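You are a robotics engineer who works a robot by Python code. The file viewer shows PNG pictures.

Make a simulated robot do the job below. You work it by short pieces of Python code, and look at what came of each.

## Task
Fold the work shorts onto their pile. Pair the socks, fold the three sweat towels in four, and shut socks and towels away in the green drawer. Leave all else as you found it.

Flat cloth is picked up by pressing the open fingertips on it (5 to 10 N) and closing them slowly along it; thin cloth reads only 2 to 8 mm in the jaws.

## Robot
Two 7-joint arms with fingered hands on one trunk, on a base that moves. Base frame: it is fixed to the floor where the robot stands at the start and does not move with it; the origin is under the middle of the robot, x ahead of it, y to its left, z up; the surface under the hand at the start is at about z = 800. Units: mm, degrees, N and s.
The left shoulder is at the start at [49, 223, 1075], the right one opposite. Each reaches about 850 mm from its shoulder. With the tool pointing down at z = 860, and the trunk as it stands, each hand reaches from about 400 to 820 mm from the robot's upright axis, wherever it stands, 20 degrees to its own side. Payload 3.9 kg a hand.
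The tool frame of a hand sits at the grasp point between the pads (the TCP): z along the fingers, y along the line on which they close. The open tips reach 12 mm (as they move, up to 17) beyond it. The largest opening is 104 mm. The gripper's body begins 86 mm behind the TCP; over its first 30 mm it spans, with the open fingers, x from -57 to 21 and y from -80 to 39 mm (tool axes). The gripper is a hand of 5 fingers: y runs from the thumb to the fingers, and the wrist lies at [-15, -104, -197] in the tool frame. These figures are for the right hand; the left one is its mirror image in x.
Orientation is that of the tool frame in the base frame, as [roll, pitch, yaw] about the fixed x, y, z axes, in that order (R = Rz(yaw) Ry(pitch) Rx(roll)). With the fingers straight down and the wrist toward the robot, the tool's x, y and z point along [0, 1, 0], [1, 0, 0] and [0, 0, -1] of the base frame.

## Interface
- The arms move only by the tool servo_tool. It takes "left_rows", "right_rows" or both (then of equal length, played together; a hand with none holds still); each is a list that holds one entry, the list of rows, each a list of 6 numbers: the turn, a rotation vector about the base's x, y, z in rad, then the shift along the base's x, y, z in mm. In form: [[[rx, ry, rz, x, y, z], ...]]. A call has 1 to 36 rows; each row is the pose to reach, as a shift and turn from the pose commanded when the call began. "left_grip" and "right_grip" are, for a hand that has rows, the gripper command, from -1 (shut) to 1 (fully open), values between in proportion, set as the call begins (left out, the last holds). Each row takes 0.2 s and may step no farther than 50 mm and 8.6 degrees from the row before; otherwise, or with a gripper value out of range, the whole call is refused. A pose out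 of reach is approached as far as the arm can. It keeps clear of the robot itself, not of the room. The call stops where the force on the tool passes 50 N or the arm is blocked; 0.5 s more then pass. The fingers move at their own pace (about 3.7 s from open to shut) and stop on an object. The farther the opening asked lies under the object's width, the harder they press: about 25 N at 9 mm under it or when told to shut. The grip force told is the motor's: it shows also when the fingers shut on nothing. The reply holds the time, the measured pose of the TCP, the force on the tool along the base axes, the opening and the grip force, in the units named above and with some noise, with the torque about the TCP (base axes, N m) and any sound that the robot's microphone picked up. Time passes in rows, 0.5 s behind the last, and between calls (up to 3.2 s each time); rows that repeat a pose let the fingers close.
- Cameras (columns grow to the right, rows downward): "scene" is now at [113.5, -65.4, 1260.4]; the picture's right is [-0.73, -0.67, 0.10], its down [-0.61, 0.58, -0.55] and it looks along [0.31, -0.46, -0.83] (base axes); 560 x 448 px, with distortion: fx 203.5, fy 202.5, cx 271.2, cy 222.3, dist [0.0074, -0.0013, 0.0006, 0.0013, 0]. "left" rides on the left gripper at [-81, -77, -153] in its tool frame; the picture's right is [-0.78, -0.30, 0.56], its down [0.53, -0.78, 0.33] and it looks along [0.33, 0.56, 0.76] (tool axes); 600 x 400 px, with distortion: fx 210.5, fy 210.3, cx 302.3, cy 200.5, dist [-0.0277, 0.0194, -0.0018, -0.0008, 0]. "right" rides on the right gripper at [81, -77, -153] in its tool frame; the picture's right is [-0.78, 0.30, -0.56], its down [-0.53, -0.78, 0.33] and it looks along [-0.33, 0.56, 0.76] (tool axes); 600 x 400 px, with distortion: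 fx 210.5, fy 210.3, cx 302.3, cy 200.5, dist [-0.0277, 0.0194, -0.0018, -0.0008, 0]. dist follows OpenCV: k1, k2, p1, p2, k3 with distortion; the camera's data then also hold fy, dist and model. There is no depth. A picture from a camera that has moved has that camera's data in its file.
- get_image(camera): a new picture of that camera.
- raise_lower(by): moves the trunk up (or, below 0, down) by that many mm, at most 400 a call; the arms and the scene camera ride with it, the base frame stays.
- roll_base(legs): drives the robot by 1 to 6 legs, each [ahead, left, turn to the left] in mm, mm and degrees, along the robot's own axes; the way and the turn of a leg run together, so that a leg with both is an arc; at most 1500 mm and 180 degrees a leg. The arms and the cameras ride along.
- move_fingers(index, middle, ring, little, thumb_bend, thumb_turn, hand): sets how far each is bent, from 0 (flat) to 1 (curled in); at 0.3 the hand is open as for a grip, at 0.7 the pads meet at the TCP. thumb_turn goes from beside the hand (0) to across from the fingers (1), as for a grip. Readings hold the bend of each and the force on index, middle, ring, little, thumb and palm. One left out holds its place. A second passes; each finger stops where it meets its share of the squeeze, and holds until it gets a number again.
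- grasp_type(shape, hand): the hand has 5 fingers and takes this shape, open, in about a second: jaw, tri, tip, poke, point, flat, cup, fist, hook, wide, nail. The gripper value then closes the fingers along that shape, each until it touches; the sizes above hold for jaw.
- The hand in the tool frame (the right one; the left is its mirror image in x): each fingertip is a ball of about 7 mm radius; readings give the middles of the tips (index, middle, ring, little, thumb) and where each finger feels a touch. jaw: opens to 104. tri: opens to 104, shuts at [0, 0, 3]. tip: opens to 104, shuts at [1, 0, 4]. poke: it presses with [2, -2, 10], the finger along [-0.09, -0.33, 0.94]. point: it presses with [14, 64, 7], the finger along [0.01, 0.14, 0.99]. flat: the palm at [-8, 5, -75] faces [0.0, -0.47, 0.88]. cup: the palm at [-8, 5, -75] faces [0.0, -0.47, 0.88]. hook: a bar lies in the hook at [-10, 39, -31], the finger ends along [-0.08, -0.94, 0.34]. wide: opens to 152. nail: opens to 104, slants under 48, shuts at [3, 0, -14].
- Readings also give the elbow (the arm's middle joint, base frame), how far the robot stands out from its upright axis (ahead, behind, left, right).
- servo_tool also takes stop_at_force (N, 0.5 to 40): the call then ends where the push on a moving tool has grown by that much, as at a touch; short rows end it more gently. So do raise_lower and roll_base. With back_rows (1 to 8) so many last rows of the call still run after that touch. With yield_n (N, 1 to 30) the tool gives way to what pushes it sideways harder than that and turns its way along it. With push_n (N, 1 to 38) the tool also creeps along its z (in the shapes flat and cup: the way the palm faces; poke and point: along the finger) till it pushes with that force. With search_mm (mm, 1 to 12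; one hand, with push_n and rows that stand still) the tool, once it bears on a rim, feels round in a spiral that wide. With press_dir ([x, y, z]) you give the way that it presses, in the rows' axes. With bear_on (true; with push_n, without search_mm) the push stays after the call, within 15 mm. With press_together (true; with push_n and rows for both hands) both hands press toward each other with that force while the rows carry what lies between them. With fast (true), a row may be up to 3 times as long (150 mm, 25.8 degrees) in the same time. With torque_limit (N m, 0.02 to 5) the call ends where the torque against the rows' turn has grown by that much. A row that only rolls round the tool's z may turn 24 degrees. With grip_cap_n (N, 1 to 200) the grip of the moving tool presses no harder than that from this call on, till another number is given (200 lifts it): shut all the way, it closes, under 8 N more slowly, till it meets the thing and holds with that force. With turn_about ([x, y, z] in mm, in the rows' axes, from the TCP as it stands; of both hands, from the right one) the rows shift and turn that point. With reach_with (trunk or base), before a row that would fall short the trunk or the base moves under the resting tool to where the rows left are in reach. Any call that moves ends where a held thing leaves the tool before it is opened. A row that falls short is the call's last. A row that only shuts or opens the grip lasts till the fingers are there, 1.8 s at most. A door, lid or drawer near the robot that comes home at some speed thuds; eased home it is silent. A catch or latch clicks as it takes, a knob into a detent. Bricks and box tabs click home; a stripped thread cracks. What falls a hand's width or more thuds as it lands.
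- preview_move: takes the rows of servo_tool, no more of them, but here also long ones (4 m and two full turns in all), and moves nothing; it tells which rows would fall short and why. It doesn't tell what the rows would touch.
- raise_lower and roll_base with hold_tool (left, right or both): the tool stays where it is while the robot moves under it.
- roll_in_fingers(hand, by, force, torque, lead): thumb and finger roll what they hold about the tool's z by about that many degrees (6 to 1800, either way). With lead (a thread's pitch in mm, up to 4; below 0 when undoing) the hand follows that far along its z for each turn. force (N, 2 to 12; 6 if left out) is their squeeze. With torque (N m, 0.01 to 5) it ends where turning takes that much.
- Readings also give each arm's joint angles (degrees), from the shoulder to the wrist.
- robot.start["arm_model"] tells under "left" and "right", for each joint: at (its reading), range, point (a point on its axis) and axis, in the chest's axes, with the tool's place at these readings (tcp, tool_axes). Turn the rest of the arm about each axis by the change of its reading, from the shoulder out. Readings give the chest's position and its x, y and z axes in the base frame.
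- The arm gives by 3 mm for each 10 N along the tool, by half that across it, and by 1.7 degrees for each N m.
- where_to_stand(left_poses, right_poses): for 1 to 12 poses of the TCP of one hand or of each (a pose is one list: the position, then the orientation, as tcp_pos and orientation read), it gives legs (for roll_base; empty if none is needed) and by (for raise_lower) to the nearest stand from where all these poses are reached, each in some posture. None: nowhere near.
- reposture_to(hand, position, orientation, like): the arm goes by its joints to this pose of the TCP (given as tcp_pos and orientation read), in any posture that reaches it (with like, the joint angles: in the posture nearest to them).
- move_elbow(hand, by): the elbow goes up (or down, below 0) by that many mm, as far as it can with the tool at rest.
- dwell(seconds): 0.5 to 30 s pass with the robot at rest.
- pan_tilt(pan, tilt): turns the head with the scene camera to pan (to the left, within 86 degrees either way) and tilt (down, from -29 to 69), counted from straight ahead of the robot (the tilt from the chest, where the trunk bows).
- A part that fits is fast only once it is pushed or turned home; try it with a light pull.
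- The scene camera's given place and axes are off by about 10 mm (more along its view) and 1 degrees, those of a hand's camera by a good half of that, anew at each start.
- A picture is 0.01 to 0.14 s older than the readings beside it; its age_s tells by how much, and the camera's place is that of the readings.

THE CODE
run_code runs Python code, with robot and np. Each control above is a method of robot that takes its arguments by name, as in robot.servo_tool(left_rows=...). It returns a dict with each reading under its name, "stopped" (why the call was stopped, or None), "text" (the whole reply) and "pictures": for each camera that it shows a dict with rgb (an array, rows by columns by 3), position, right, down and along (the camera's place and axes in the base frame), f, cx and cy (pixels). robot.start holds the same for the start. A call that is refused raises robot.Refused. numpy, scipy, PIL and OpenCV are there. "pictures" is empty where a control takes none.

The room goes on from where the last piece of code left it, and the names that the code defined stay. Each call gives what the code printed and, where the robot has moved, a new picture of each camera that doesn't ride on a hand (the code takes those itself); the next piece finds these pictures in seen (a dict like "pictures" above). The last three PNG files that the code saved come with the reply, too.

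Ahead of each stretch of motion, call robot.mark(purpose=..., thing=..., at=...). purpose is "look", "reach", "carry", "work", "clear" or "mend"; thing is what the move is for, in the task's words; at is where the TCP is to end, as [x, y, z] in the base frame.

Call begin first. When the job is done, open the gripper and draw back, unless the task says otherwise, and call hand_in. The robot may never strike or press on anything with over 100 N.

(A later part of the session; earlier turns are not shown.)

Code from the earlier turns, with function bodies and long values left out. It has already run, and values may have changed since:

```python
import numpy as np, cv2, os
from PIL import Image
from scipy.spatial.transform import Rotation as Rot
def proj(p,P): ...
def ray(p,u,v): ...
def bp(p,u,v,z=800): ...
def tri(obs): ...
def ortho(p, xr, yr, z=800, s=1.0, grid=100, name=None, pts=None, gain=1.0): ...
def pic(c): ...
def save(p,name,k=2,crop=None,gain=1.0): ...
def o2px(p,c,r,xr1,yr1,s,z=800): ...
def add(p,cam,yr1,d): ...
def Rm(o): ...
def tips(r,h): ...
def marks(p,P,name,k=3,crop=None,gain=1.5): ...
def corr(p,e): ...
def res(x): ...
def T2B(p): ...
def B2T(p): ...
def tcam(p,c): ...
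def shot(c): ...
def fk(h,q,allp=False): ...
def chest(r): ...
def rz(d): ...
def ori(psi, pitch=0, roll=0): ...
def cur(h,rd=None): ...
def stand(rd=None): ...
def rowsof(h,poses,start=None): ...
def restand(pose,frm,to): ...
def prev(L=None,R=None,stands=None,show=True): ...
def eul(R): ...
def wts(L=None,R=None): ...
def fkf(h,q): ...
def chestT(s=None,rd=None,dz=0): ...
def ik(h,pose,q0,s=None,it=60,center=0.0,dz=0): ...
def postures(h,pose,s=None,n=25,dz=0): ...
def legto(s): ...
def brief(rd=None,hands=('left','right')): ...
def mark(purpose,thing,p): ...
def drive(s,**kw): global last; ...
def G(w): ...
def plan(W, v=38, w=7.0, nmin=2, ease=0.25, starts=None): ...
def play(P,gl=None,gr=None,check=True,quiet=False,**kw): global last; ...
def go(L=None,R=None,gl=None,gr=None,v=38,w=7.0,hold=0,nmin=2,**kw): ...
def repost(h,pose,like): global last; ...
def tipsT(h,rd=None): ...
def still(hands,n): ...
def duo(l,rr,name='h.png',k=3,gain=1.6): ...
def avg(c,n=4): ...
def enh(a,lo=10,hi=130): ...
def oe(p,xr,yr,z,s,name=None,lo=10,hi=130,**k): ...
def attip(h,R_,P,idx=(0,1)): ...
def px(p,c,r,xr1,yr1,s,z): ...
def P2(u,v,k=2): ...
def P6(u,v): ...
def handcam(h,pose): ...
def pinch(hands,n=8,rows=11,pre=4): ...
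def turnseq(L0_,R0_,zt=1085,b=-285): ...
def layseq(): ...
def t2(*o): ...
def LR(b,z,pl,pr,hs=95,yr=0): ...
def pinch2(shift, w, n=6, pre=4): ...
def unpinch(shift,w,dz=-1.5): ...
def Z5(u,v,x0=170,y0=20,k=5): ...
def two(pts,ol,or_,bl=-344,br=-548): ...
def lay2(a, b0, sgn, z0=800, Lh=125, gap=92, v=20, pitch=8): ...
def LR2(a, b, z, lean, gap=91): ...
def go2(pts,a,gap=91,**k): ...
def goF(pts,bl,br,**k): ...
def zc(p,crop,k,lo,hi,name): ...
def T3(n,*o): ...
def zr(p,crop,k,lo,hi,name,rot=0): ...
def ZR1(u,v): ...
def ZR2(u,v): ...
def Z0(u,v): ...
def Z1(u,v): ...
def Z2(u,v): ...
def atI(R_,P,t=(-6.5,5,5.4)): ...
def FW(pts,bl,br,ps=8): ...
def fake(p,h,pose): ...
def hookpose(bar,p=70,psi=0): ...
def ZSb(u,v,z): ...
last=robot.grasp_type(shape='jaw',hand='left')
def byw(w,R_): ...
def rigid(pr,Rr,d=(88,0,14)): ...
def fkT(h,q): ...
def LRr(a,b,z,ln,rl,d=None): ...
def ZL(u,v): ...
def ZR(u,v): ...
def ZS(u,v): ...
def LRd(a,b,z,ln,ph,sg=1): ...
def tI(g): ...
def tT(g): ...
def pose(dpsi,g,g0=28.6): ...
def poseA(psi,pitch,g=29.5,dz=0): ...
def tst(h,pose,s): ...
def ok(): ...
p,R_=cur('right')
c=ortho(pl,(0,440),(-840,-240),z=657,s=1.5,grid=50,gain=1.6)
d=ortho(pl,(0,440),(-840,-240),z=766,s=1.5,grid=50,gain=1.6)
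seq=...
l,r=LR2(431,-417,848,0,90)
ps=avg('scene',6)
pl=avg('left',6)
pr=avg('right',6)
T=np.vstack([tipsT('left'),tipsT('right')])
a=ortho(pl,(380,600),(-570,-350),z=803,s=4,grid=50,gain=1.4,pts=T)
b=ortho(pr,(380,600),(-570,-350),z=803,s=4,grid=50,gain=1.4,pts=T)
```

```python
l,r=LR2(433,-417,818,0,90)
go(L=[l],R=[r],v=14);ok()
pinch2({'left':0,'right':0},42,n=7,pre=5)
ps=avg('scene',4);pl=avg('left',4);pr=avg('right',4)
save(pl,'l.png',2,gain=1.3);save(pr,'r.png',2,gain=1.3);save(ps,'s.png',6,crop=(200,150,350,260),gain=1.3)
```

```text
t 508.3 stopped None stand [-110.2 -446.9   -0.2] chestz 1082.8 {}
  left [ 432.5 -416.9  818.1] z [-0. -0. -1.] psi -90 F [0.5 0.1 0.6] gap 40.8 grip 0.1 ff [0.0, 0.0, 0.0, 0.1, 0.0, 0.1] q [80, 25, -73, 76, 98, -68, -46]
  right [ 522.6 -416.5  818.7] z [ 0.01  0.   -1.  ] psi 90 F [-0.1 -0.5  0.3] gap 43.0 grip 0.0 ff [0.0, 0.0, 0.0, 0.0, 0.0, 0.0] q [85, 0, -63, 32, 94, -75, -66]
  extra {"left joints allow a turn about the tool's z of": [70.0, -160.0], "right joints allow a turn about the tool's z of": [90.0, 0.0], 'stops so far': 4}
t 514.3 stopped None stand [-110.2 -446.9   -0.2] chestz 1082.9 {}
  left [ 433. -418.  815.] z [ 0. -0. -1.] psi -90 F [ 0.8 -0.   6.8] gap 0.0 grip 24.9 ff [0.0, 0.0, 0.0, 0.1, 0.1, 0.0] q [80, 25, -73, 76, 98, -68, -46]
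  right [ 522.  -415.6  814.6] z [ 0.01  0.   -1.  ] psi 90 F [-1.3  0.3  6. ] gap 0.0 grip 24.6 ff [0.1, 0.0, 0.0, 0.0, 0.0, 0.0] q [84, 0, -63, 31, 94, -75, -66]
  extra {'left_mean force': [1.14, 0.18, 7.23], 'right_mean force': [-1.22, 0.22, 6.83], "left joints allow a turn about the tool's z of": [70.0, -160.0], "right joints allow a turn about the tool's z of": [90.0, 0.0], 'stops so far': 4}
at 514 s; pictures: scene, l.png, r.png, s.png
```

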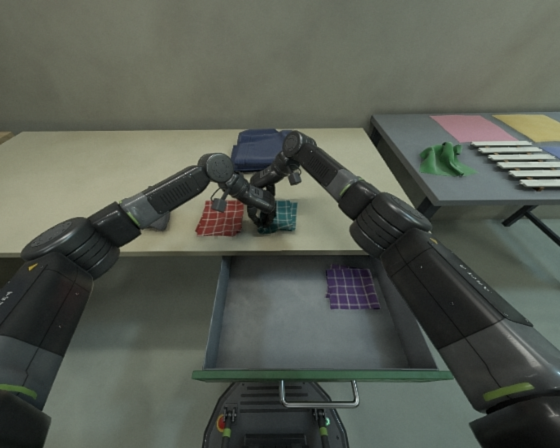

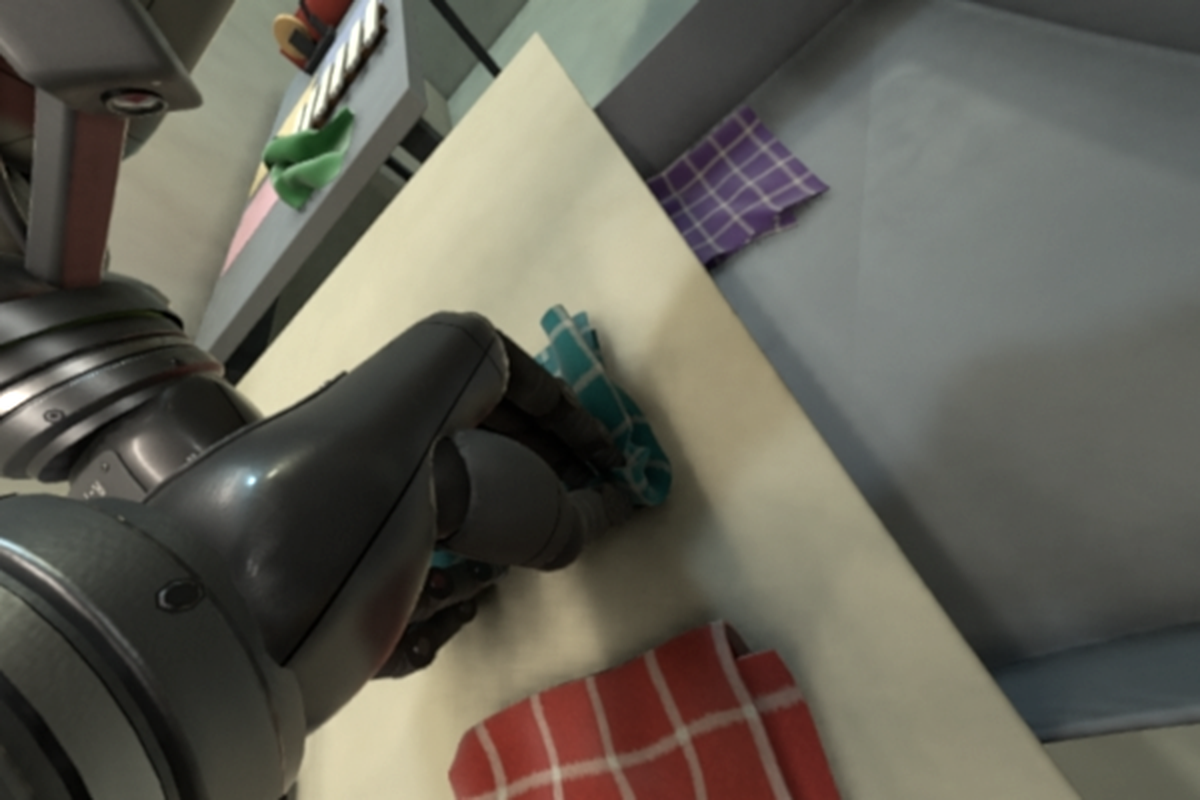

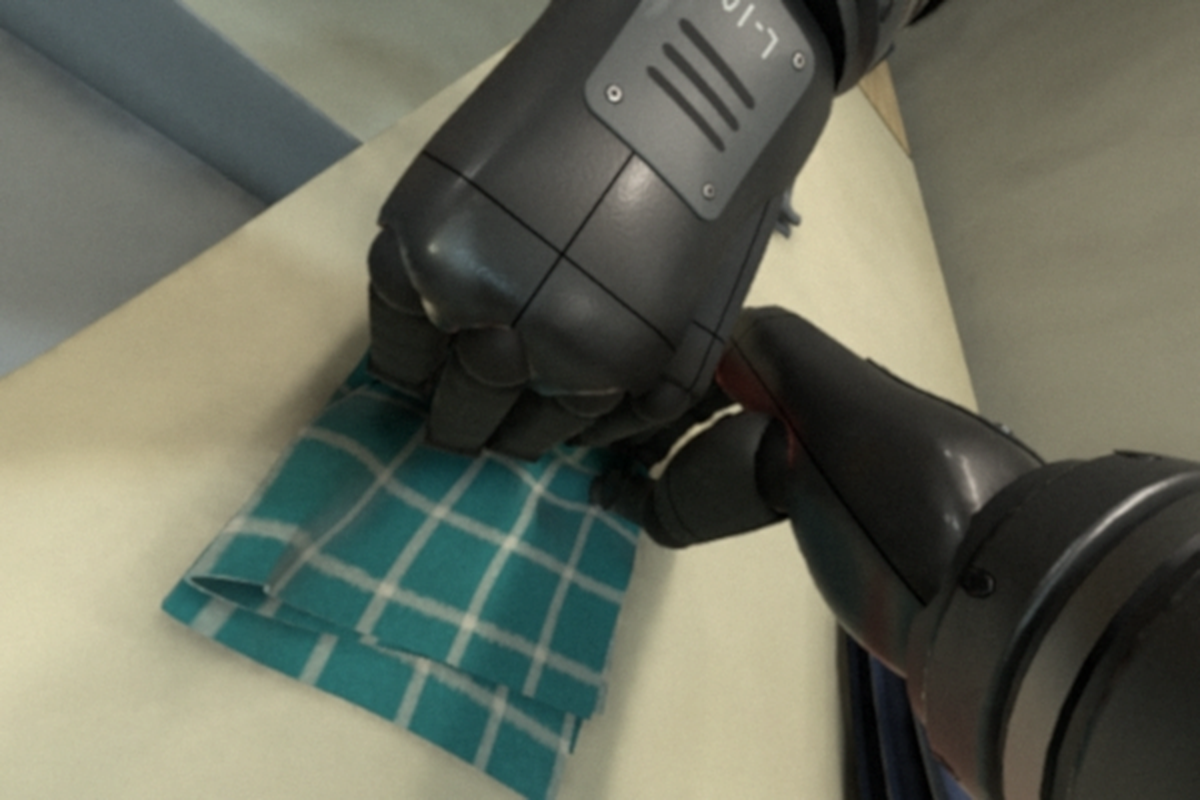

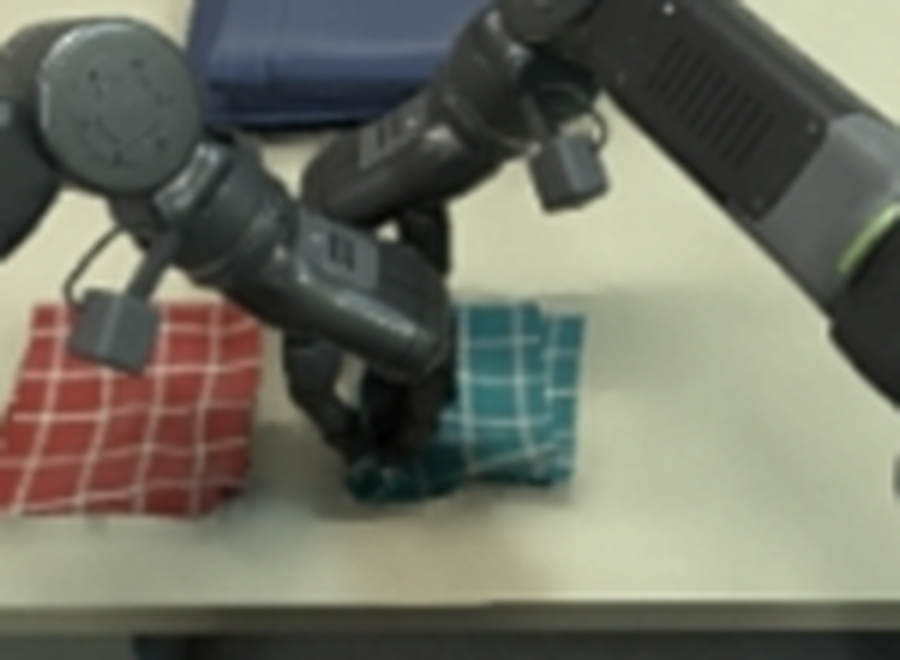

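```python
mark('carry','teal sweat towel',[116,-620,686])
go2([(-420,835,0),(-432,868,-4)],432,gap=90,v=18);ok()
ps=avg('scene',4);pl=avg('left',4);pr=avg('right',4)
save(pl,'l.png',2,gain=1.3);save(pr,'r.png',2,gain=1.3);save(ps,'s.png',6,crop=(200,150,350,260),gain=1.3)
```

```text
t 515.7 stopped None stand [-110.2 -446.9   -0.2] chestz 1082.8 {}
  left [ 432.4 -430.8  864.7] z [ 0.   -0.06 -1.  ] psi -90 F [ 2.  -0.6  0. ] gap 0.0 grip 24.4 ff [0.0, 0.0, 0.0, 0.0, 0.0, 0.1] q [83, 24, -69, 78, 100, -70, -43]
  right [ 522.2 -432.8  864.6] z [-0.   -0.07 -1.  ] psi 90 F [-2.2  0.6  0.8] gap 0.0 grip 25.1 ff [0.0, 0.0, 0.0, 0.1, 0.1, 0.0] q [89, 1, -63, 34, 92, -81, -61]
  extra {"left joints allow a turn about the tool's z of": [70.0, -160.0], "right joints allow a turn about the tool's z of": [100.0, 0.0], 'stops so far': 4}
at 516 s; pictures: scene, l.png, r.png, s.png
```

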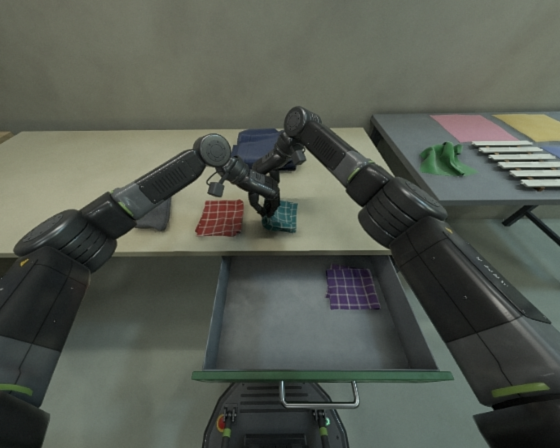

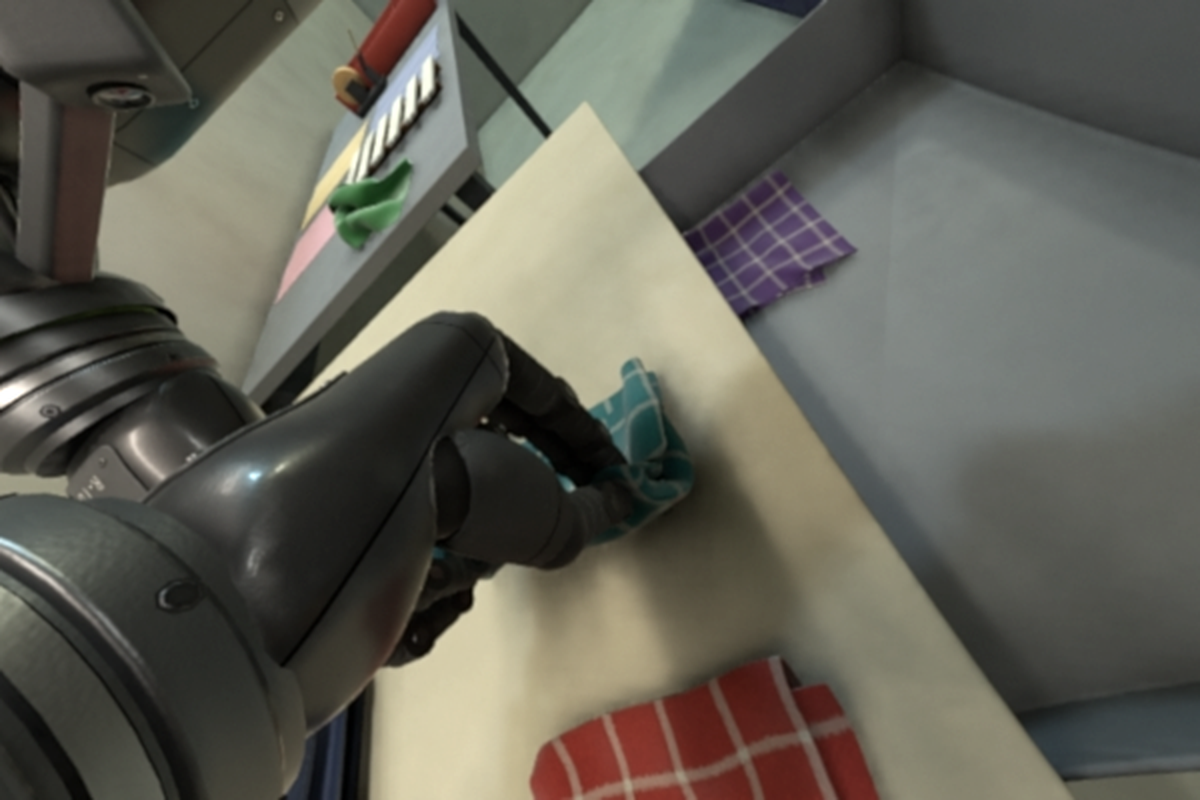

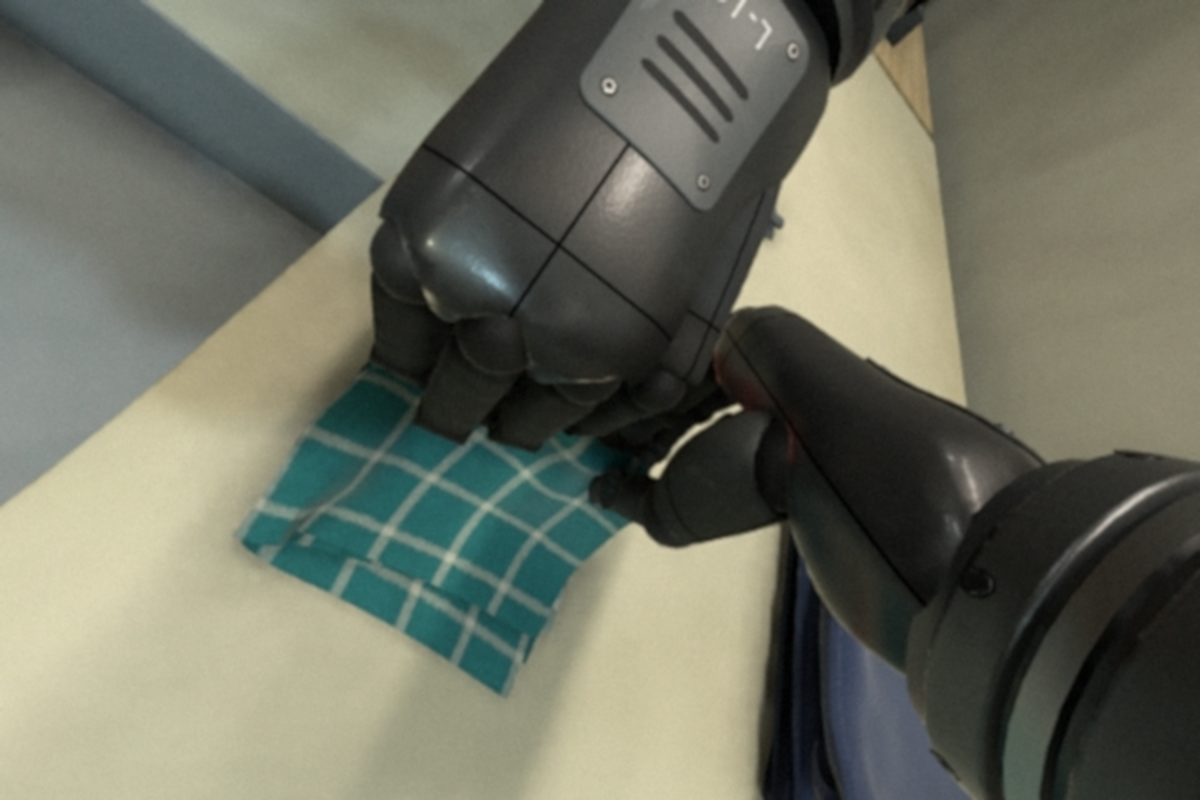

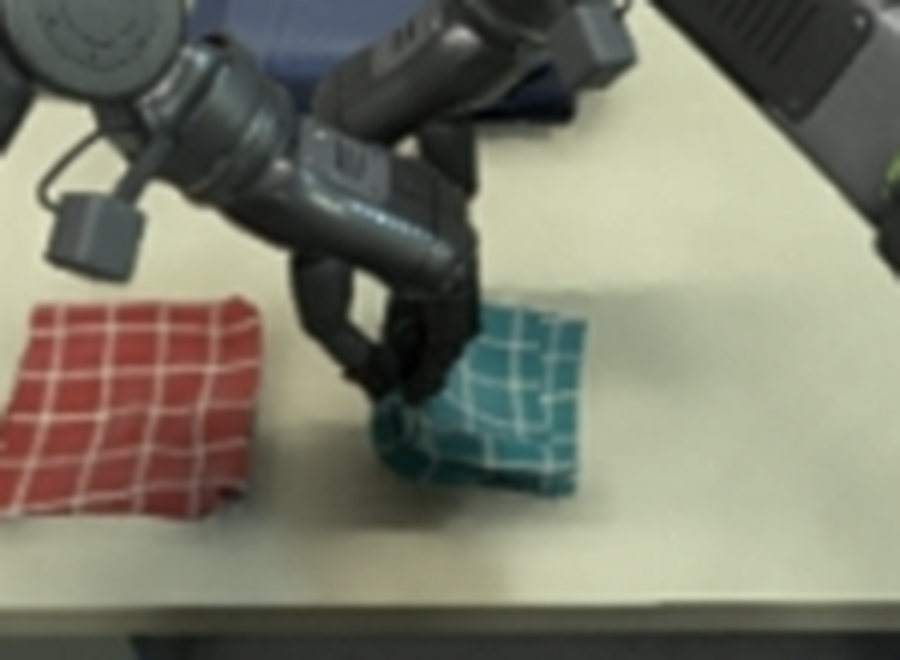

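```python
seq=[LR2(428,-462,915,-7,90),LR2(390,-500,952,-8,90),LR2(270,-610,950,-10,90),LR2(150,-712,905,-14,90)]
go(L=[s[0] for s in seq],R=[s[1] for s in seq],v=30);ok()
ps=avg('scene',4);pl=avg('left',4);pr=avg('right',4)
save(pl,'l.png',2,gain=1.5);save(pr,'r.png',2,gain=1.5);save(ps,'s.png',5,crop=(300,220,500,400),gain=1.5)
```

```text
t 520.2 stopped None stand [-110.2 -446.9   -0.2] chestz 1081.7 {}
  left [ 149.7 -711.9  904.5] z [-0.   -0.25 -0.97] psi -90 F [ 2.  -0.7  0.2] gap 0.0 grip 25.0 ff [0.0, 0.0, 0.0, 0.1, 0.0, 0.1] q [93, -6, -88, 107, 63, -47, 31]
  right [ 240.2 -712.3  903.8] z [-0.   -0.24 -0.97] psi 90 F [-1.9  0.3  0.3] gap 0.0 grip 24.9 ff [0.0, 0.0, 0.0, 0.1, 0.0, 0.0] q [73, 72, -53, 124, 106, -88, -38]
  extra {"left joints allow a turn about the tool's z of": [80.0, -70.0], "right joints allow a turn about the tool's z of": [50.0, -160.0], 'stops so far': 4}
at 520 s; pictures: scene, l.png, r.png, s.png
```

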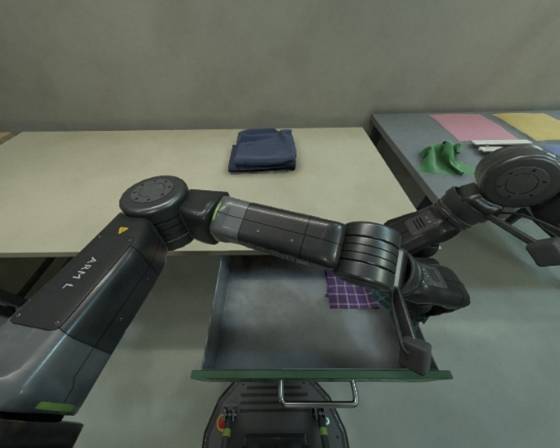

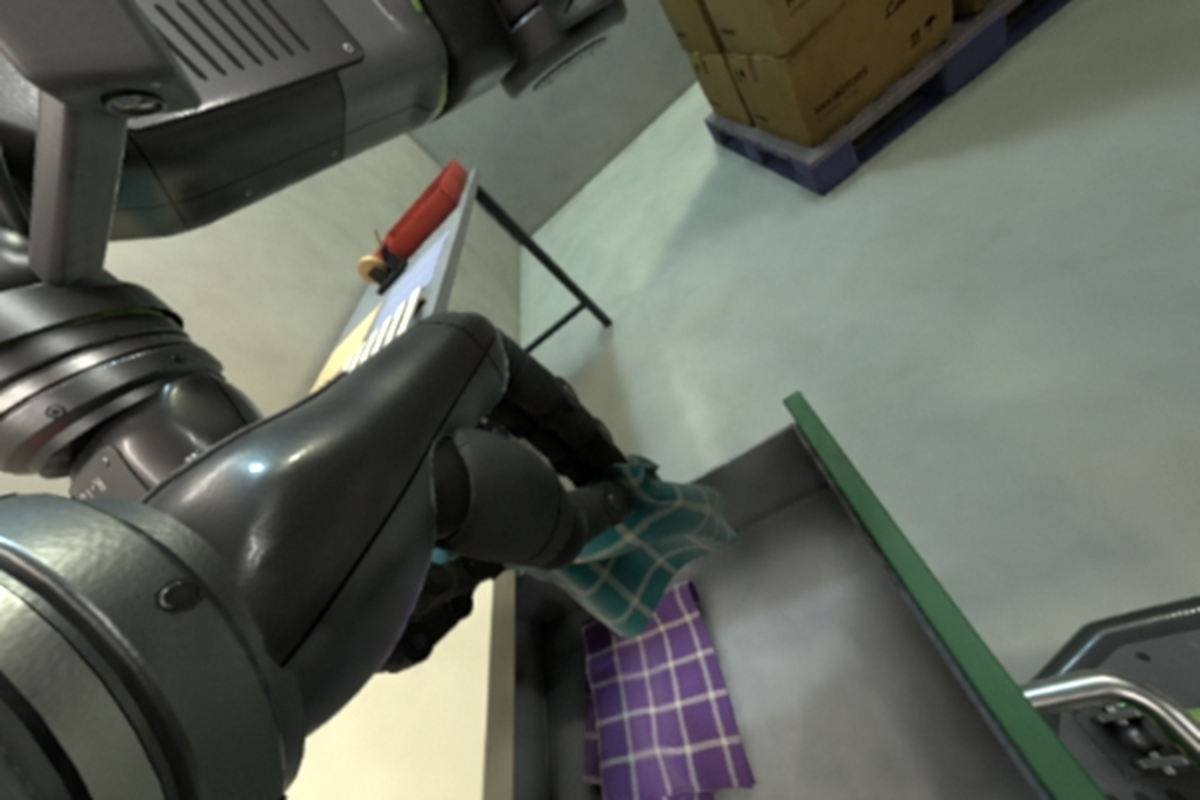

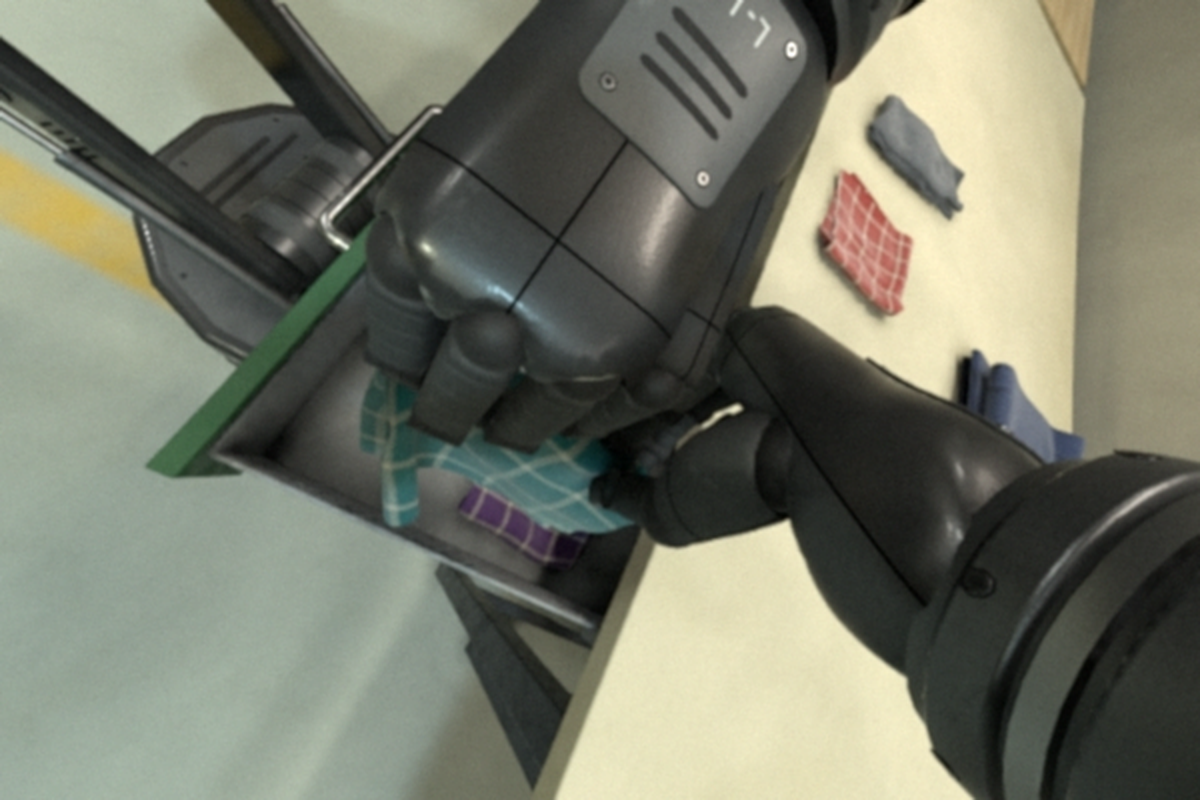

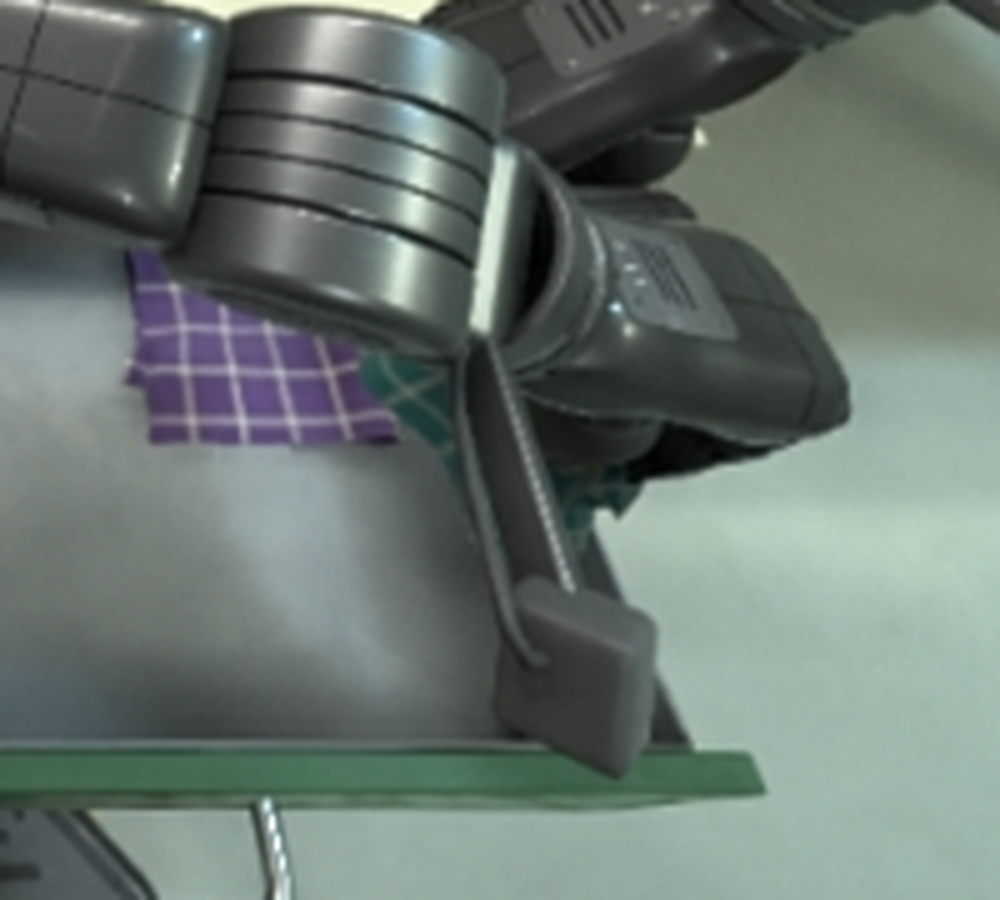

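```python
ps=avg('scene',6);pl=avg('left',6);pr=avg('right',6)
zr(pl,(200,190,420,360),5,5,130,'l.png');zr(pr,(150,150,370,320),5,10,200,'r.png');zr(ps,(340,260,460,380),8,10,150,'s.png')
for c in (ps,pl,pr): print(c['position'].round())
```

```text
[  34. -450. 1290.]
[  73. -602. 1032.]
[ 157. -755. 1068.]
at 521 s; pictures: l.png, r.png, s.png
```

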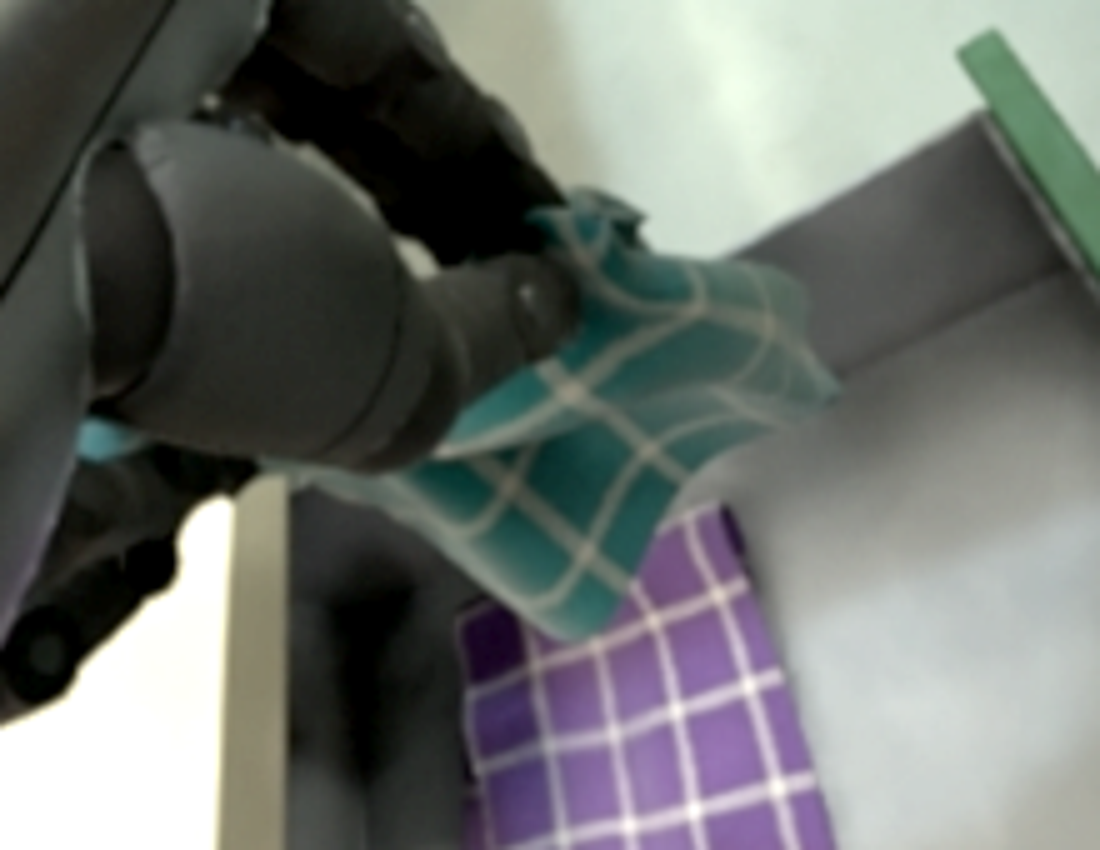

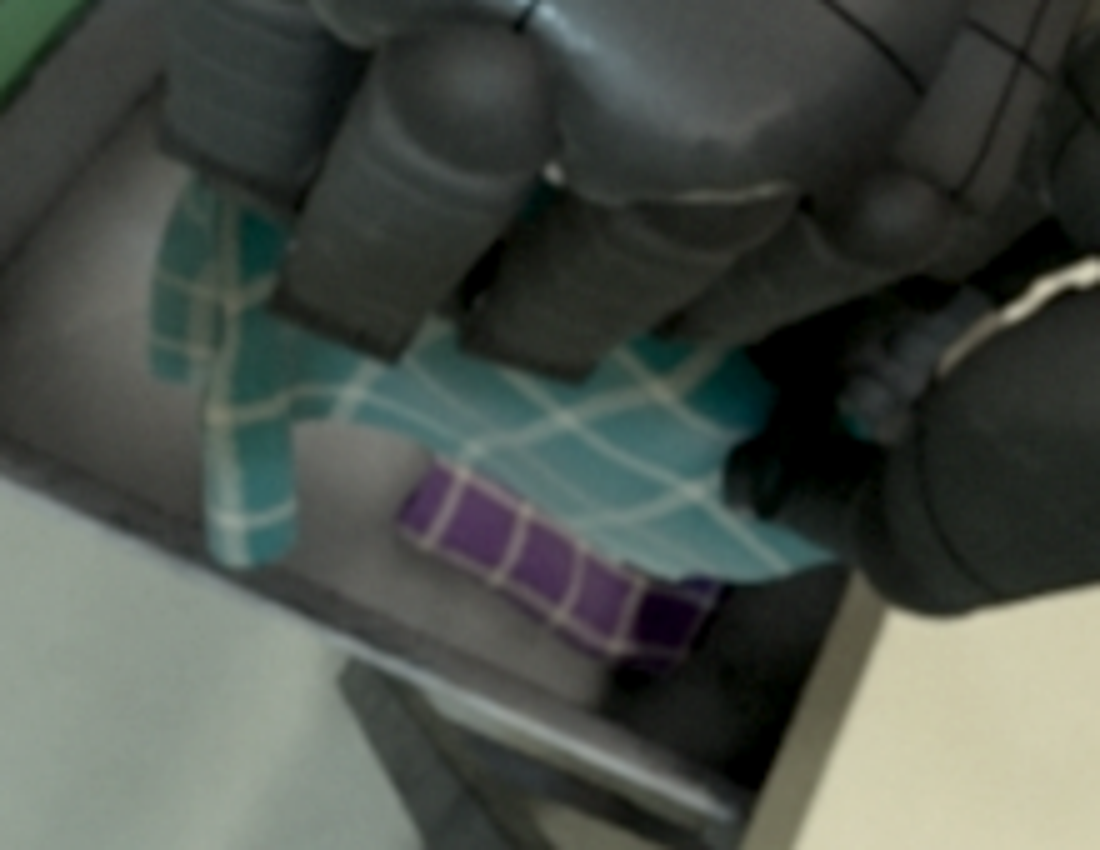

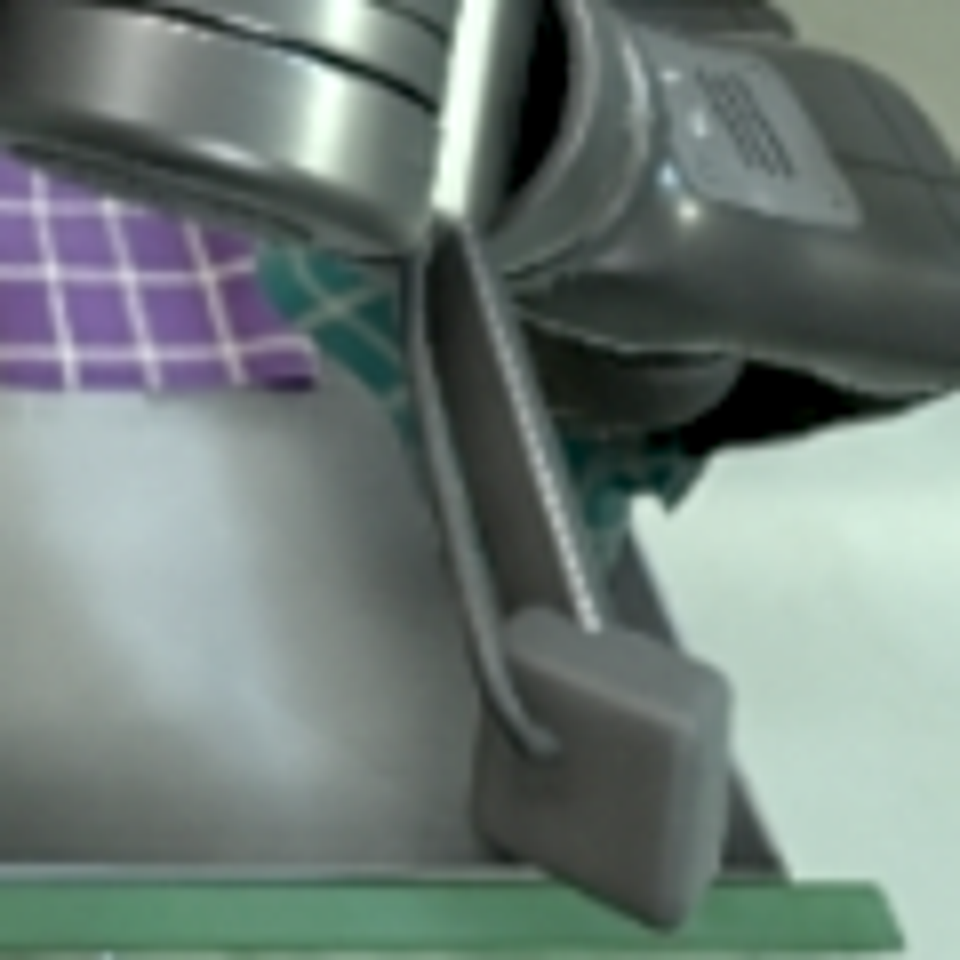

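```python
T3('bottom far corner',(pl,200+585/5,190+640/5),(ps,340+255/8,260+270/8))
for nm,c,u,v in [('L far corner',pl,200+585/5,190+640/5),('L near corner',pl,200+838/5,190+392/5),('L near2',pl,200+800/5,190+280/5),('R near bottom',pr,150+165/5,150+378/5),('R near top',pr,150+245/5,150+568/5),('R far',pr,150+670/5,150+580/5)]:
    print(nm,[bp(c,u,v,z).round().astype(int).tolist() for z in (770,785,800,815)])
print(last['left_elbow'],B2T(last['left_elbow']).round(),B2T(last['right_elbow']).round())
```

```text
bottom far corner [ 226. -692.  789.] [0.8 0.8]
L far corner [[237, -698, 770], [228, -692, 785], [218, -687, 800], [209, -681, 815]]
L near corner [[146, -729, 770], [142, -722, 785], [138, -714, 800], [134, -707, 815]]
L near2 [[144, -763, 770], [140, -754, 785], [136, -745, 800], [132, -736, 815]]
R near bottom [[145, -749, 770], [146, -749, 785], [146, -749, 800], [147, -750, 815]]
R near top [[186, -780, 770], [184, -779, 785], [183, -777, 800], [181, -776, 815]]
R far [[292, -735, 770], [285, -736, 785], [278, -737, 800], [272, -738, 815]]
[201.0, -319.0, 1053.0] [ 261. -273. 1053.] [  51. -974. 1039.]
at 521 s; pictures: none, as the robot has not moved
```

```python
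def ry(d): return Rot.from_euler('y',d,degrees=True).as_matrix()
def LRt(a,b,z,ln,tilt=4,gap=90):
    l,r=LR2(a,b,z,ln,gap);return (l[0],ry(tilt)@l[1]),(r[0],ry(tilt)@r[1])
lay=[(114,-692,772,-21),(113,-655,757,-22),(113,-618,736,-23),(113,-585,711,-23),(113,-556,686,-23)]
seq=[LRt(126,-704,845,-17,2),LRt(115,-700,790,-20)]
S=seq+[LRt(*x) for x in lay]
prev(L=[s[0] for s in S],R=[s[1] for s in S])
go(L=[s[0] for s in seq],R=[s[1] for s in seq],v=26);ok()
ps=avg('scene',6);pl=avg('left',6);pr=avg('right',6)
save(pl,'l.png',2,gain=1.8);save(pr,'r.png',2,gain=1.8)
print(B2T(last['left_elbow']).round(),B2T(last['right_elbow']).round())
```

```text
every row is in reach
left fingertips at the last pose, as now bent (base frame): [[-5.0, -573.0, 686.0], [10.0, -574.0, 682.0], [27.0, -574.0, 683.0], [42.0, -573.0, 695.0], [2.0, -559.0, 679.0]]
right fingertips at the last pose, as now bent (base frame): [[80.0, -582.0, 681.0], [99.0, -585.0, 681.0], [116.0, -590.0, 685.0], [132.0, -587.0, 694.0], [86.0, -595.0, 688.0]]
t 522.4 stopped None stand [-110.2 -446.9   -0.2] chestz 1081.7 {}
  left [ 114.1 -699.6  789.1] z [-0.06 -0.34 -0.94] psi -88 F [ 2.8 -0.9  1. ] gap 0.0 grip 25.0 ff [0.0, 0.1, 0.0, 0.0, 0.0, 0.0] q [68, 0, -94, 110, 39, -42, 30]
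  right [ 204.  -700.   788.8] z [-0.07 -0.35 -0.94] psi 91 F [-3.6  0.6 -0.3] gap 0.0 grip 25.4 ff [0.0, 0.0, 0.0, 0.1, 0.0, 0.1] q [63, 70, -65, 129, 89, -79, -34]
  extra {"left joints allow a turn about the tool's z of": [20.0, -60.0], "right joints allow a turn about the tool's z of": [40.0, -160.0], 'stops so far': 4}
[ 222. -242.  914.] [  50. -969. 1009.]
at 523 s; pictures: scene, l.png, r.png
```

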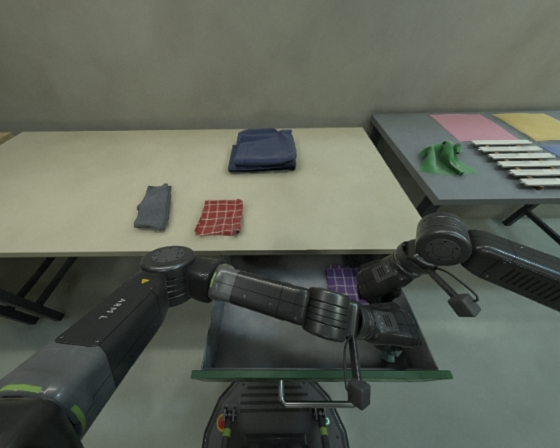

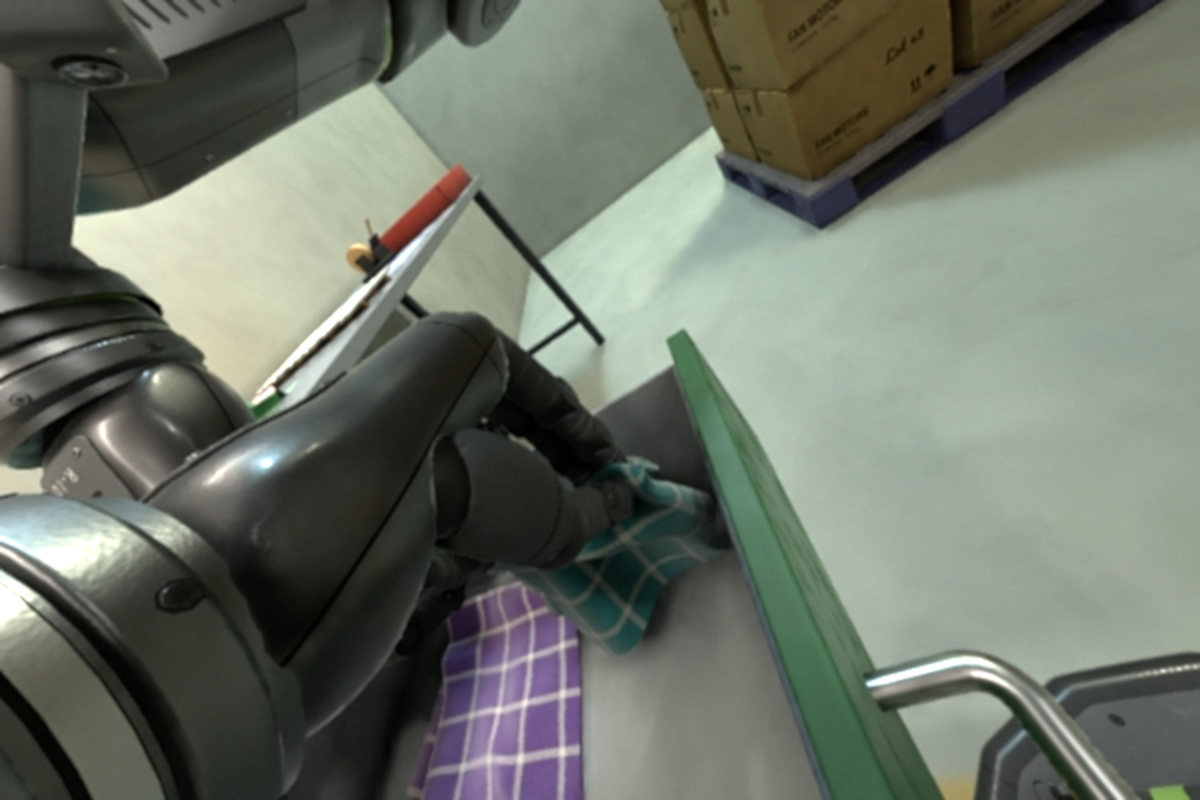

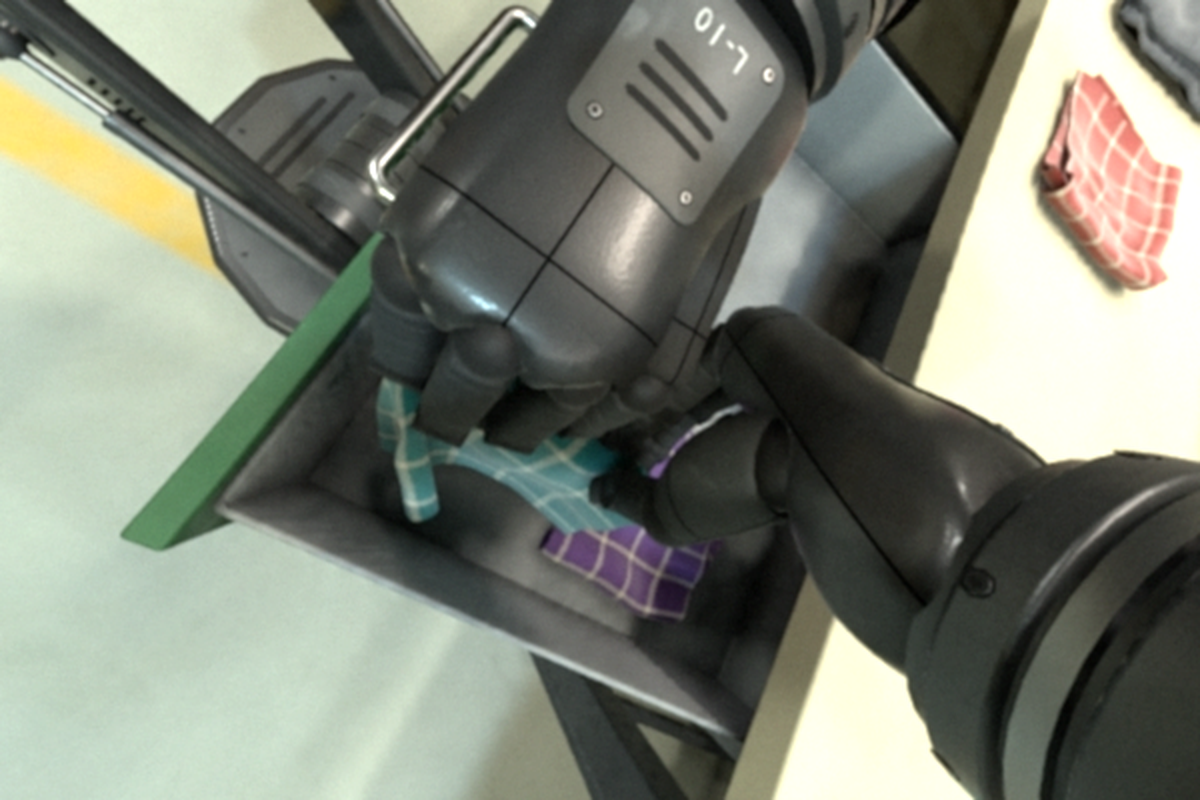

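```python
S=[LRt(*x) for x in lay[:3]]
go(L=[s[0] for s in S],R=[s[1] for s in S],v=22);ok()
pl=avg('left',4);pr=avg('right',4)
save(pl,'l.png',2,gain=1.8);save(pr,'r.png',2,gain=1.8)
print(B2T(last['left_elbow']).round(),B2T(last['right_elbow']).round())
```

```text
t 524.5 stopped None stand [-110.2 -446.9   -0.2] chestz 1081.8 {}
  left [ 112.9 -617.3  737.4] z [-0.07 -0.39 -0.92] psi -89 F [ 2.5 -0.8  1. ] gap 0.0 grip 25.2 ff [0.0, 0.1, 0.0, 0.0, 0.0, 0.1] q [62, 17, -99, 118, 33, -32, 25]
  right [ 203.  -617.1  737. ] z [-0.06 -0.39 -0.92] psi 92 F [-2.9  0.4 -0.2] gap 0.0 grip 24.5 ff [0.1, 0.0, 0.1, 0.0, 0.0, 0.0] q [60, 52, -71, 127, 73, -81, -20]
  extra {"left joints allow a turn about the tool's z of": [60.0, -90.0], "right joints allow a turn about the tool's z of": [80.0, -160.0], 'stops so far': 4}
[ 194. -146.  888.] [ 113. -915.  949.]
at 525 s; pictures: scene, l.png, r.png
```

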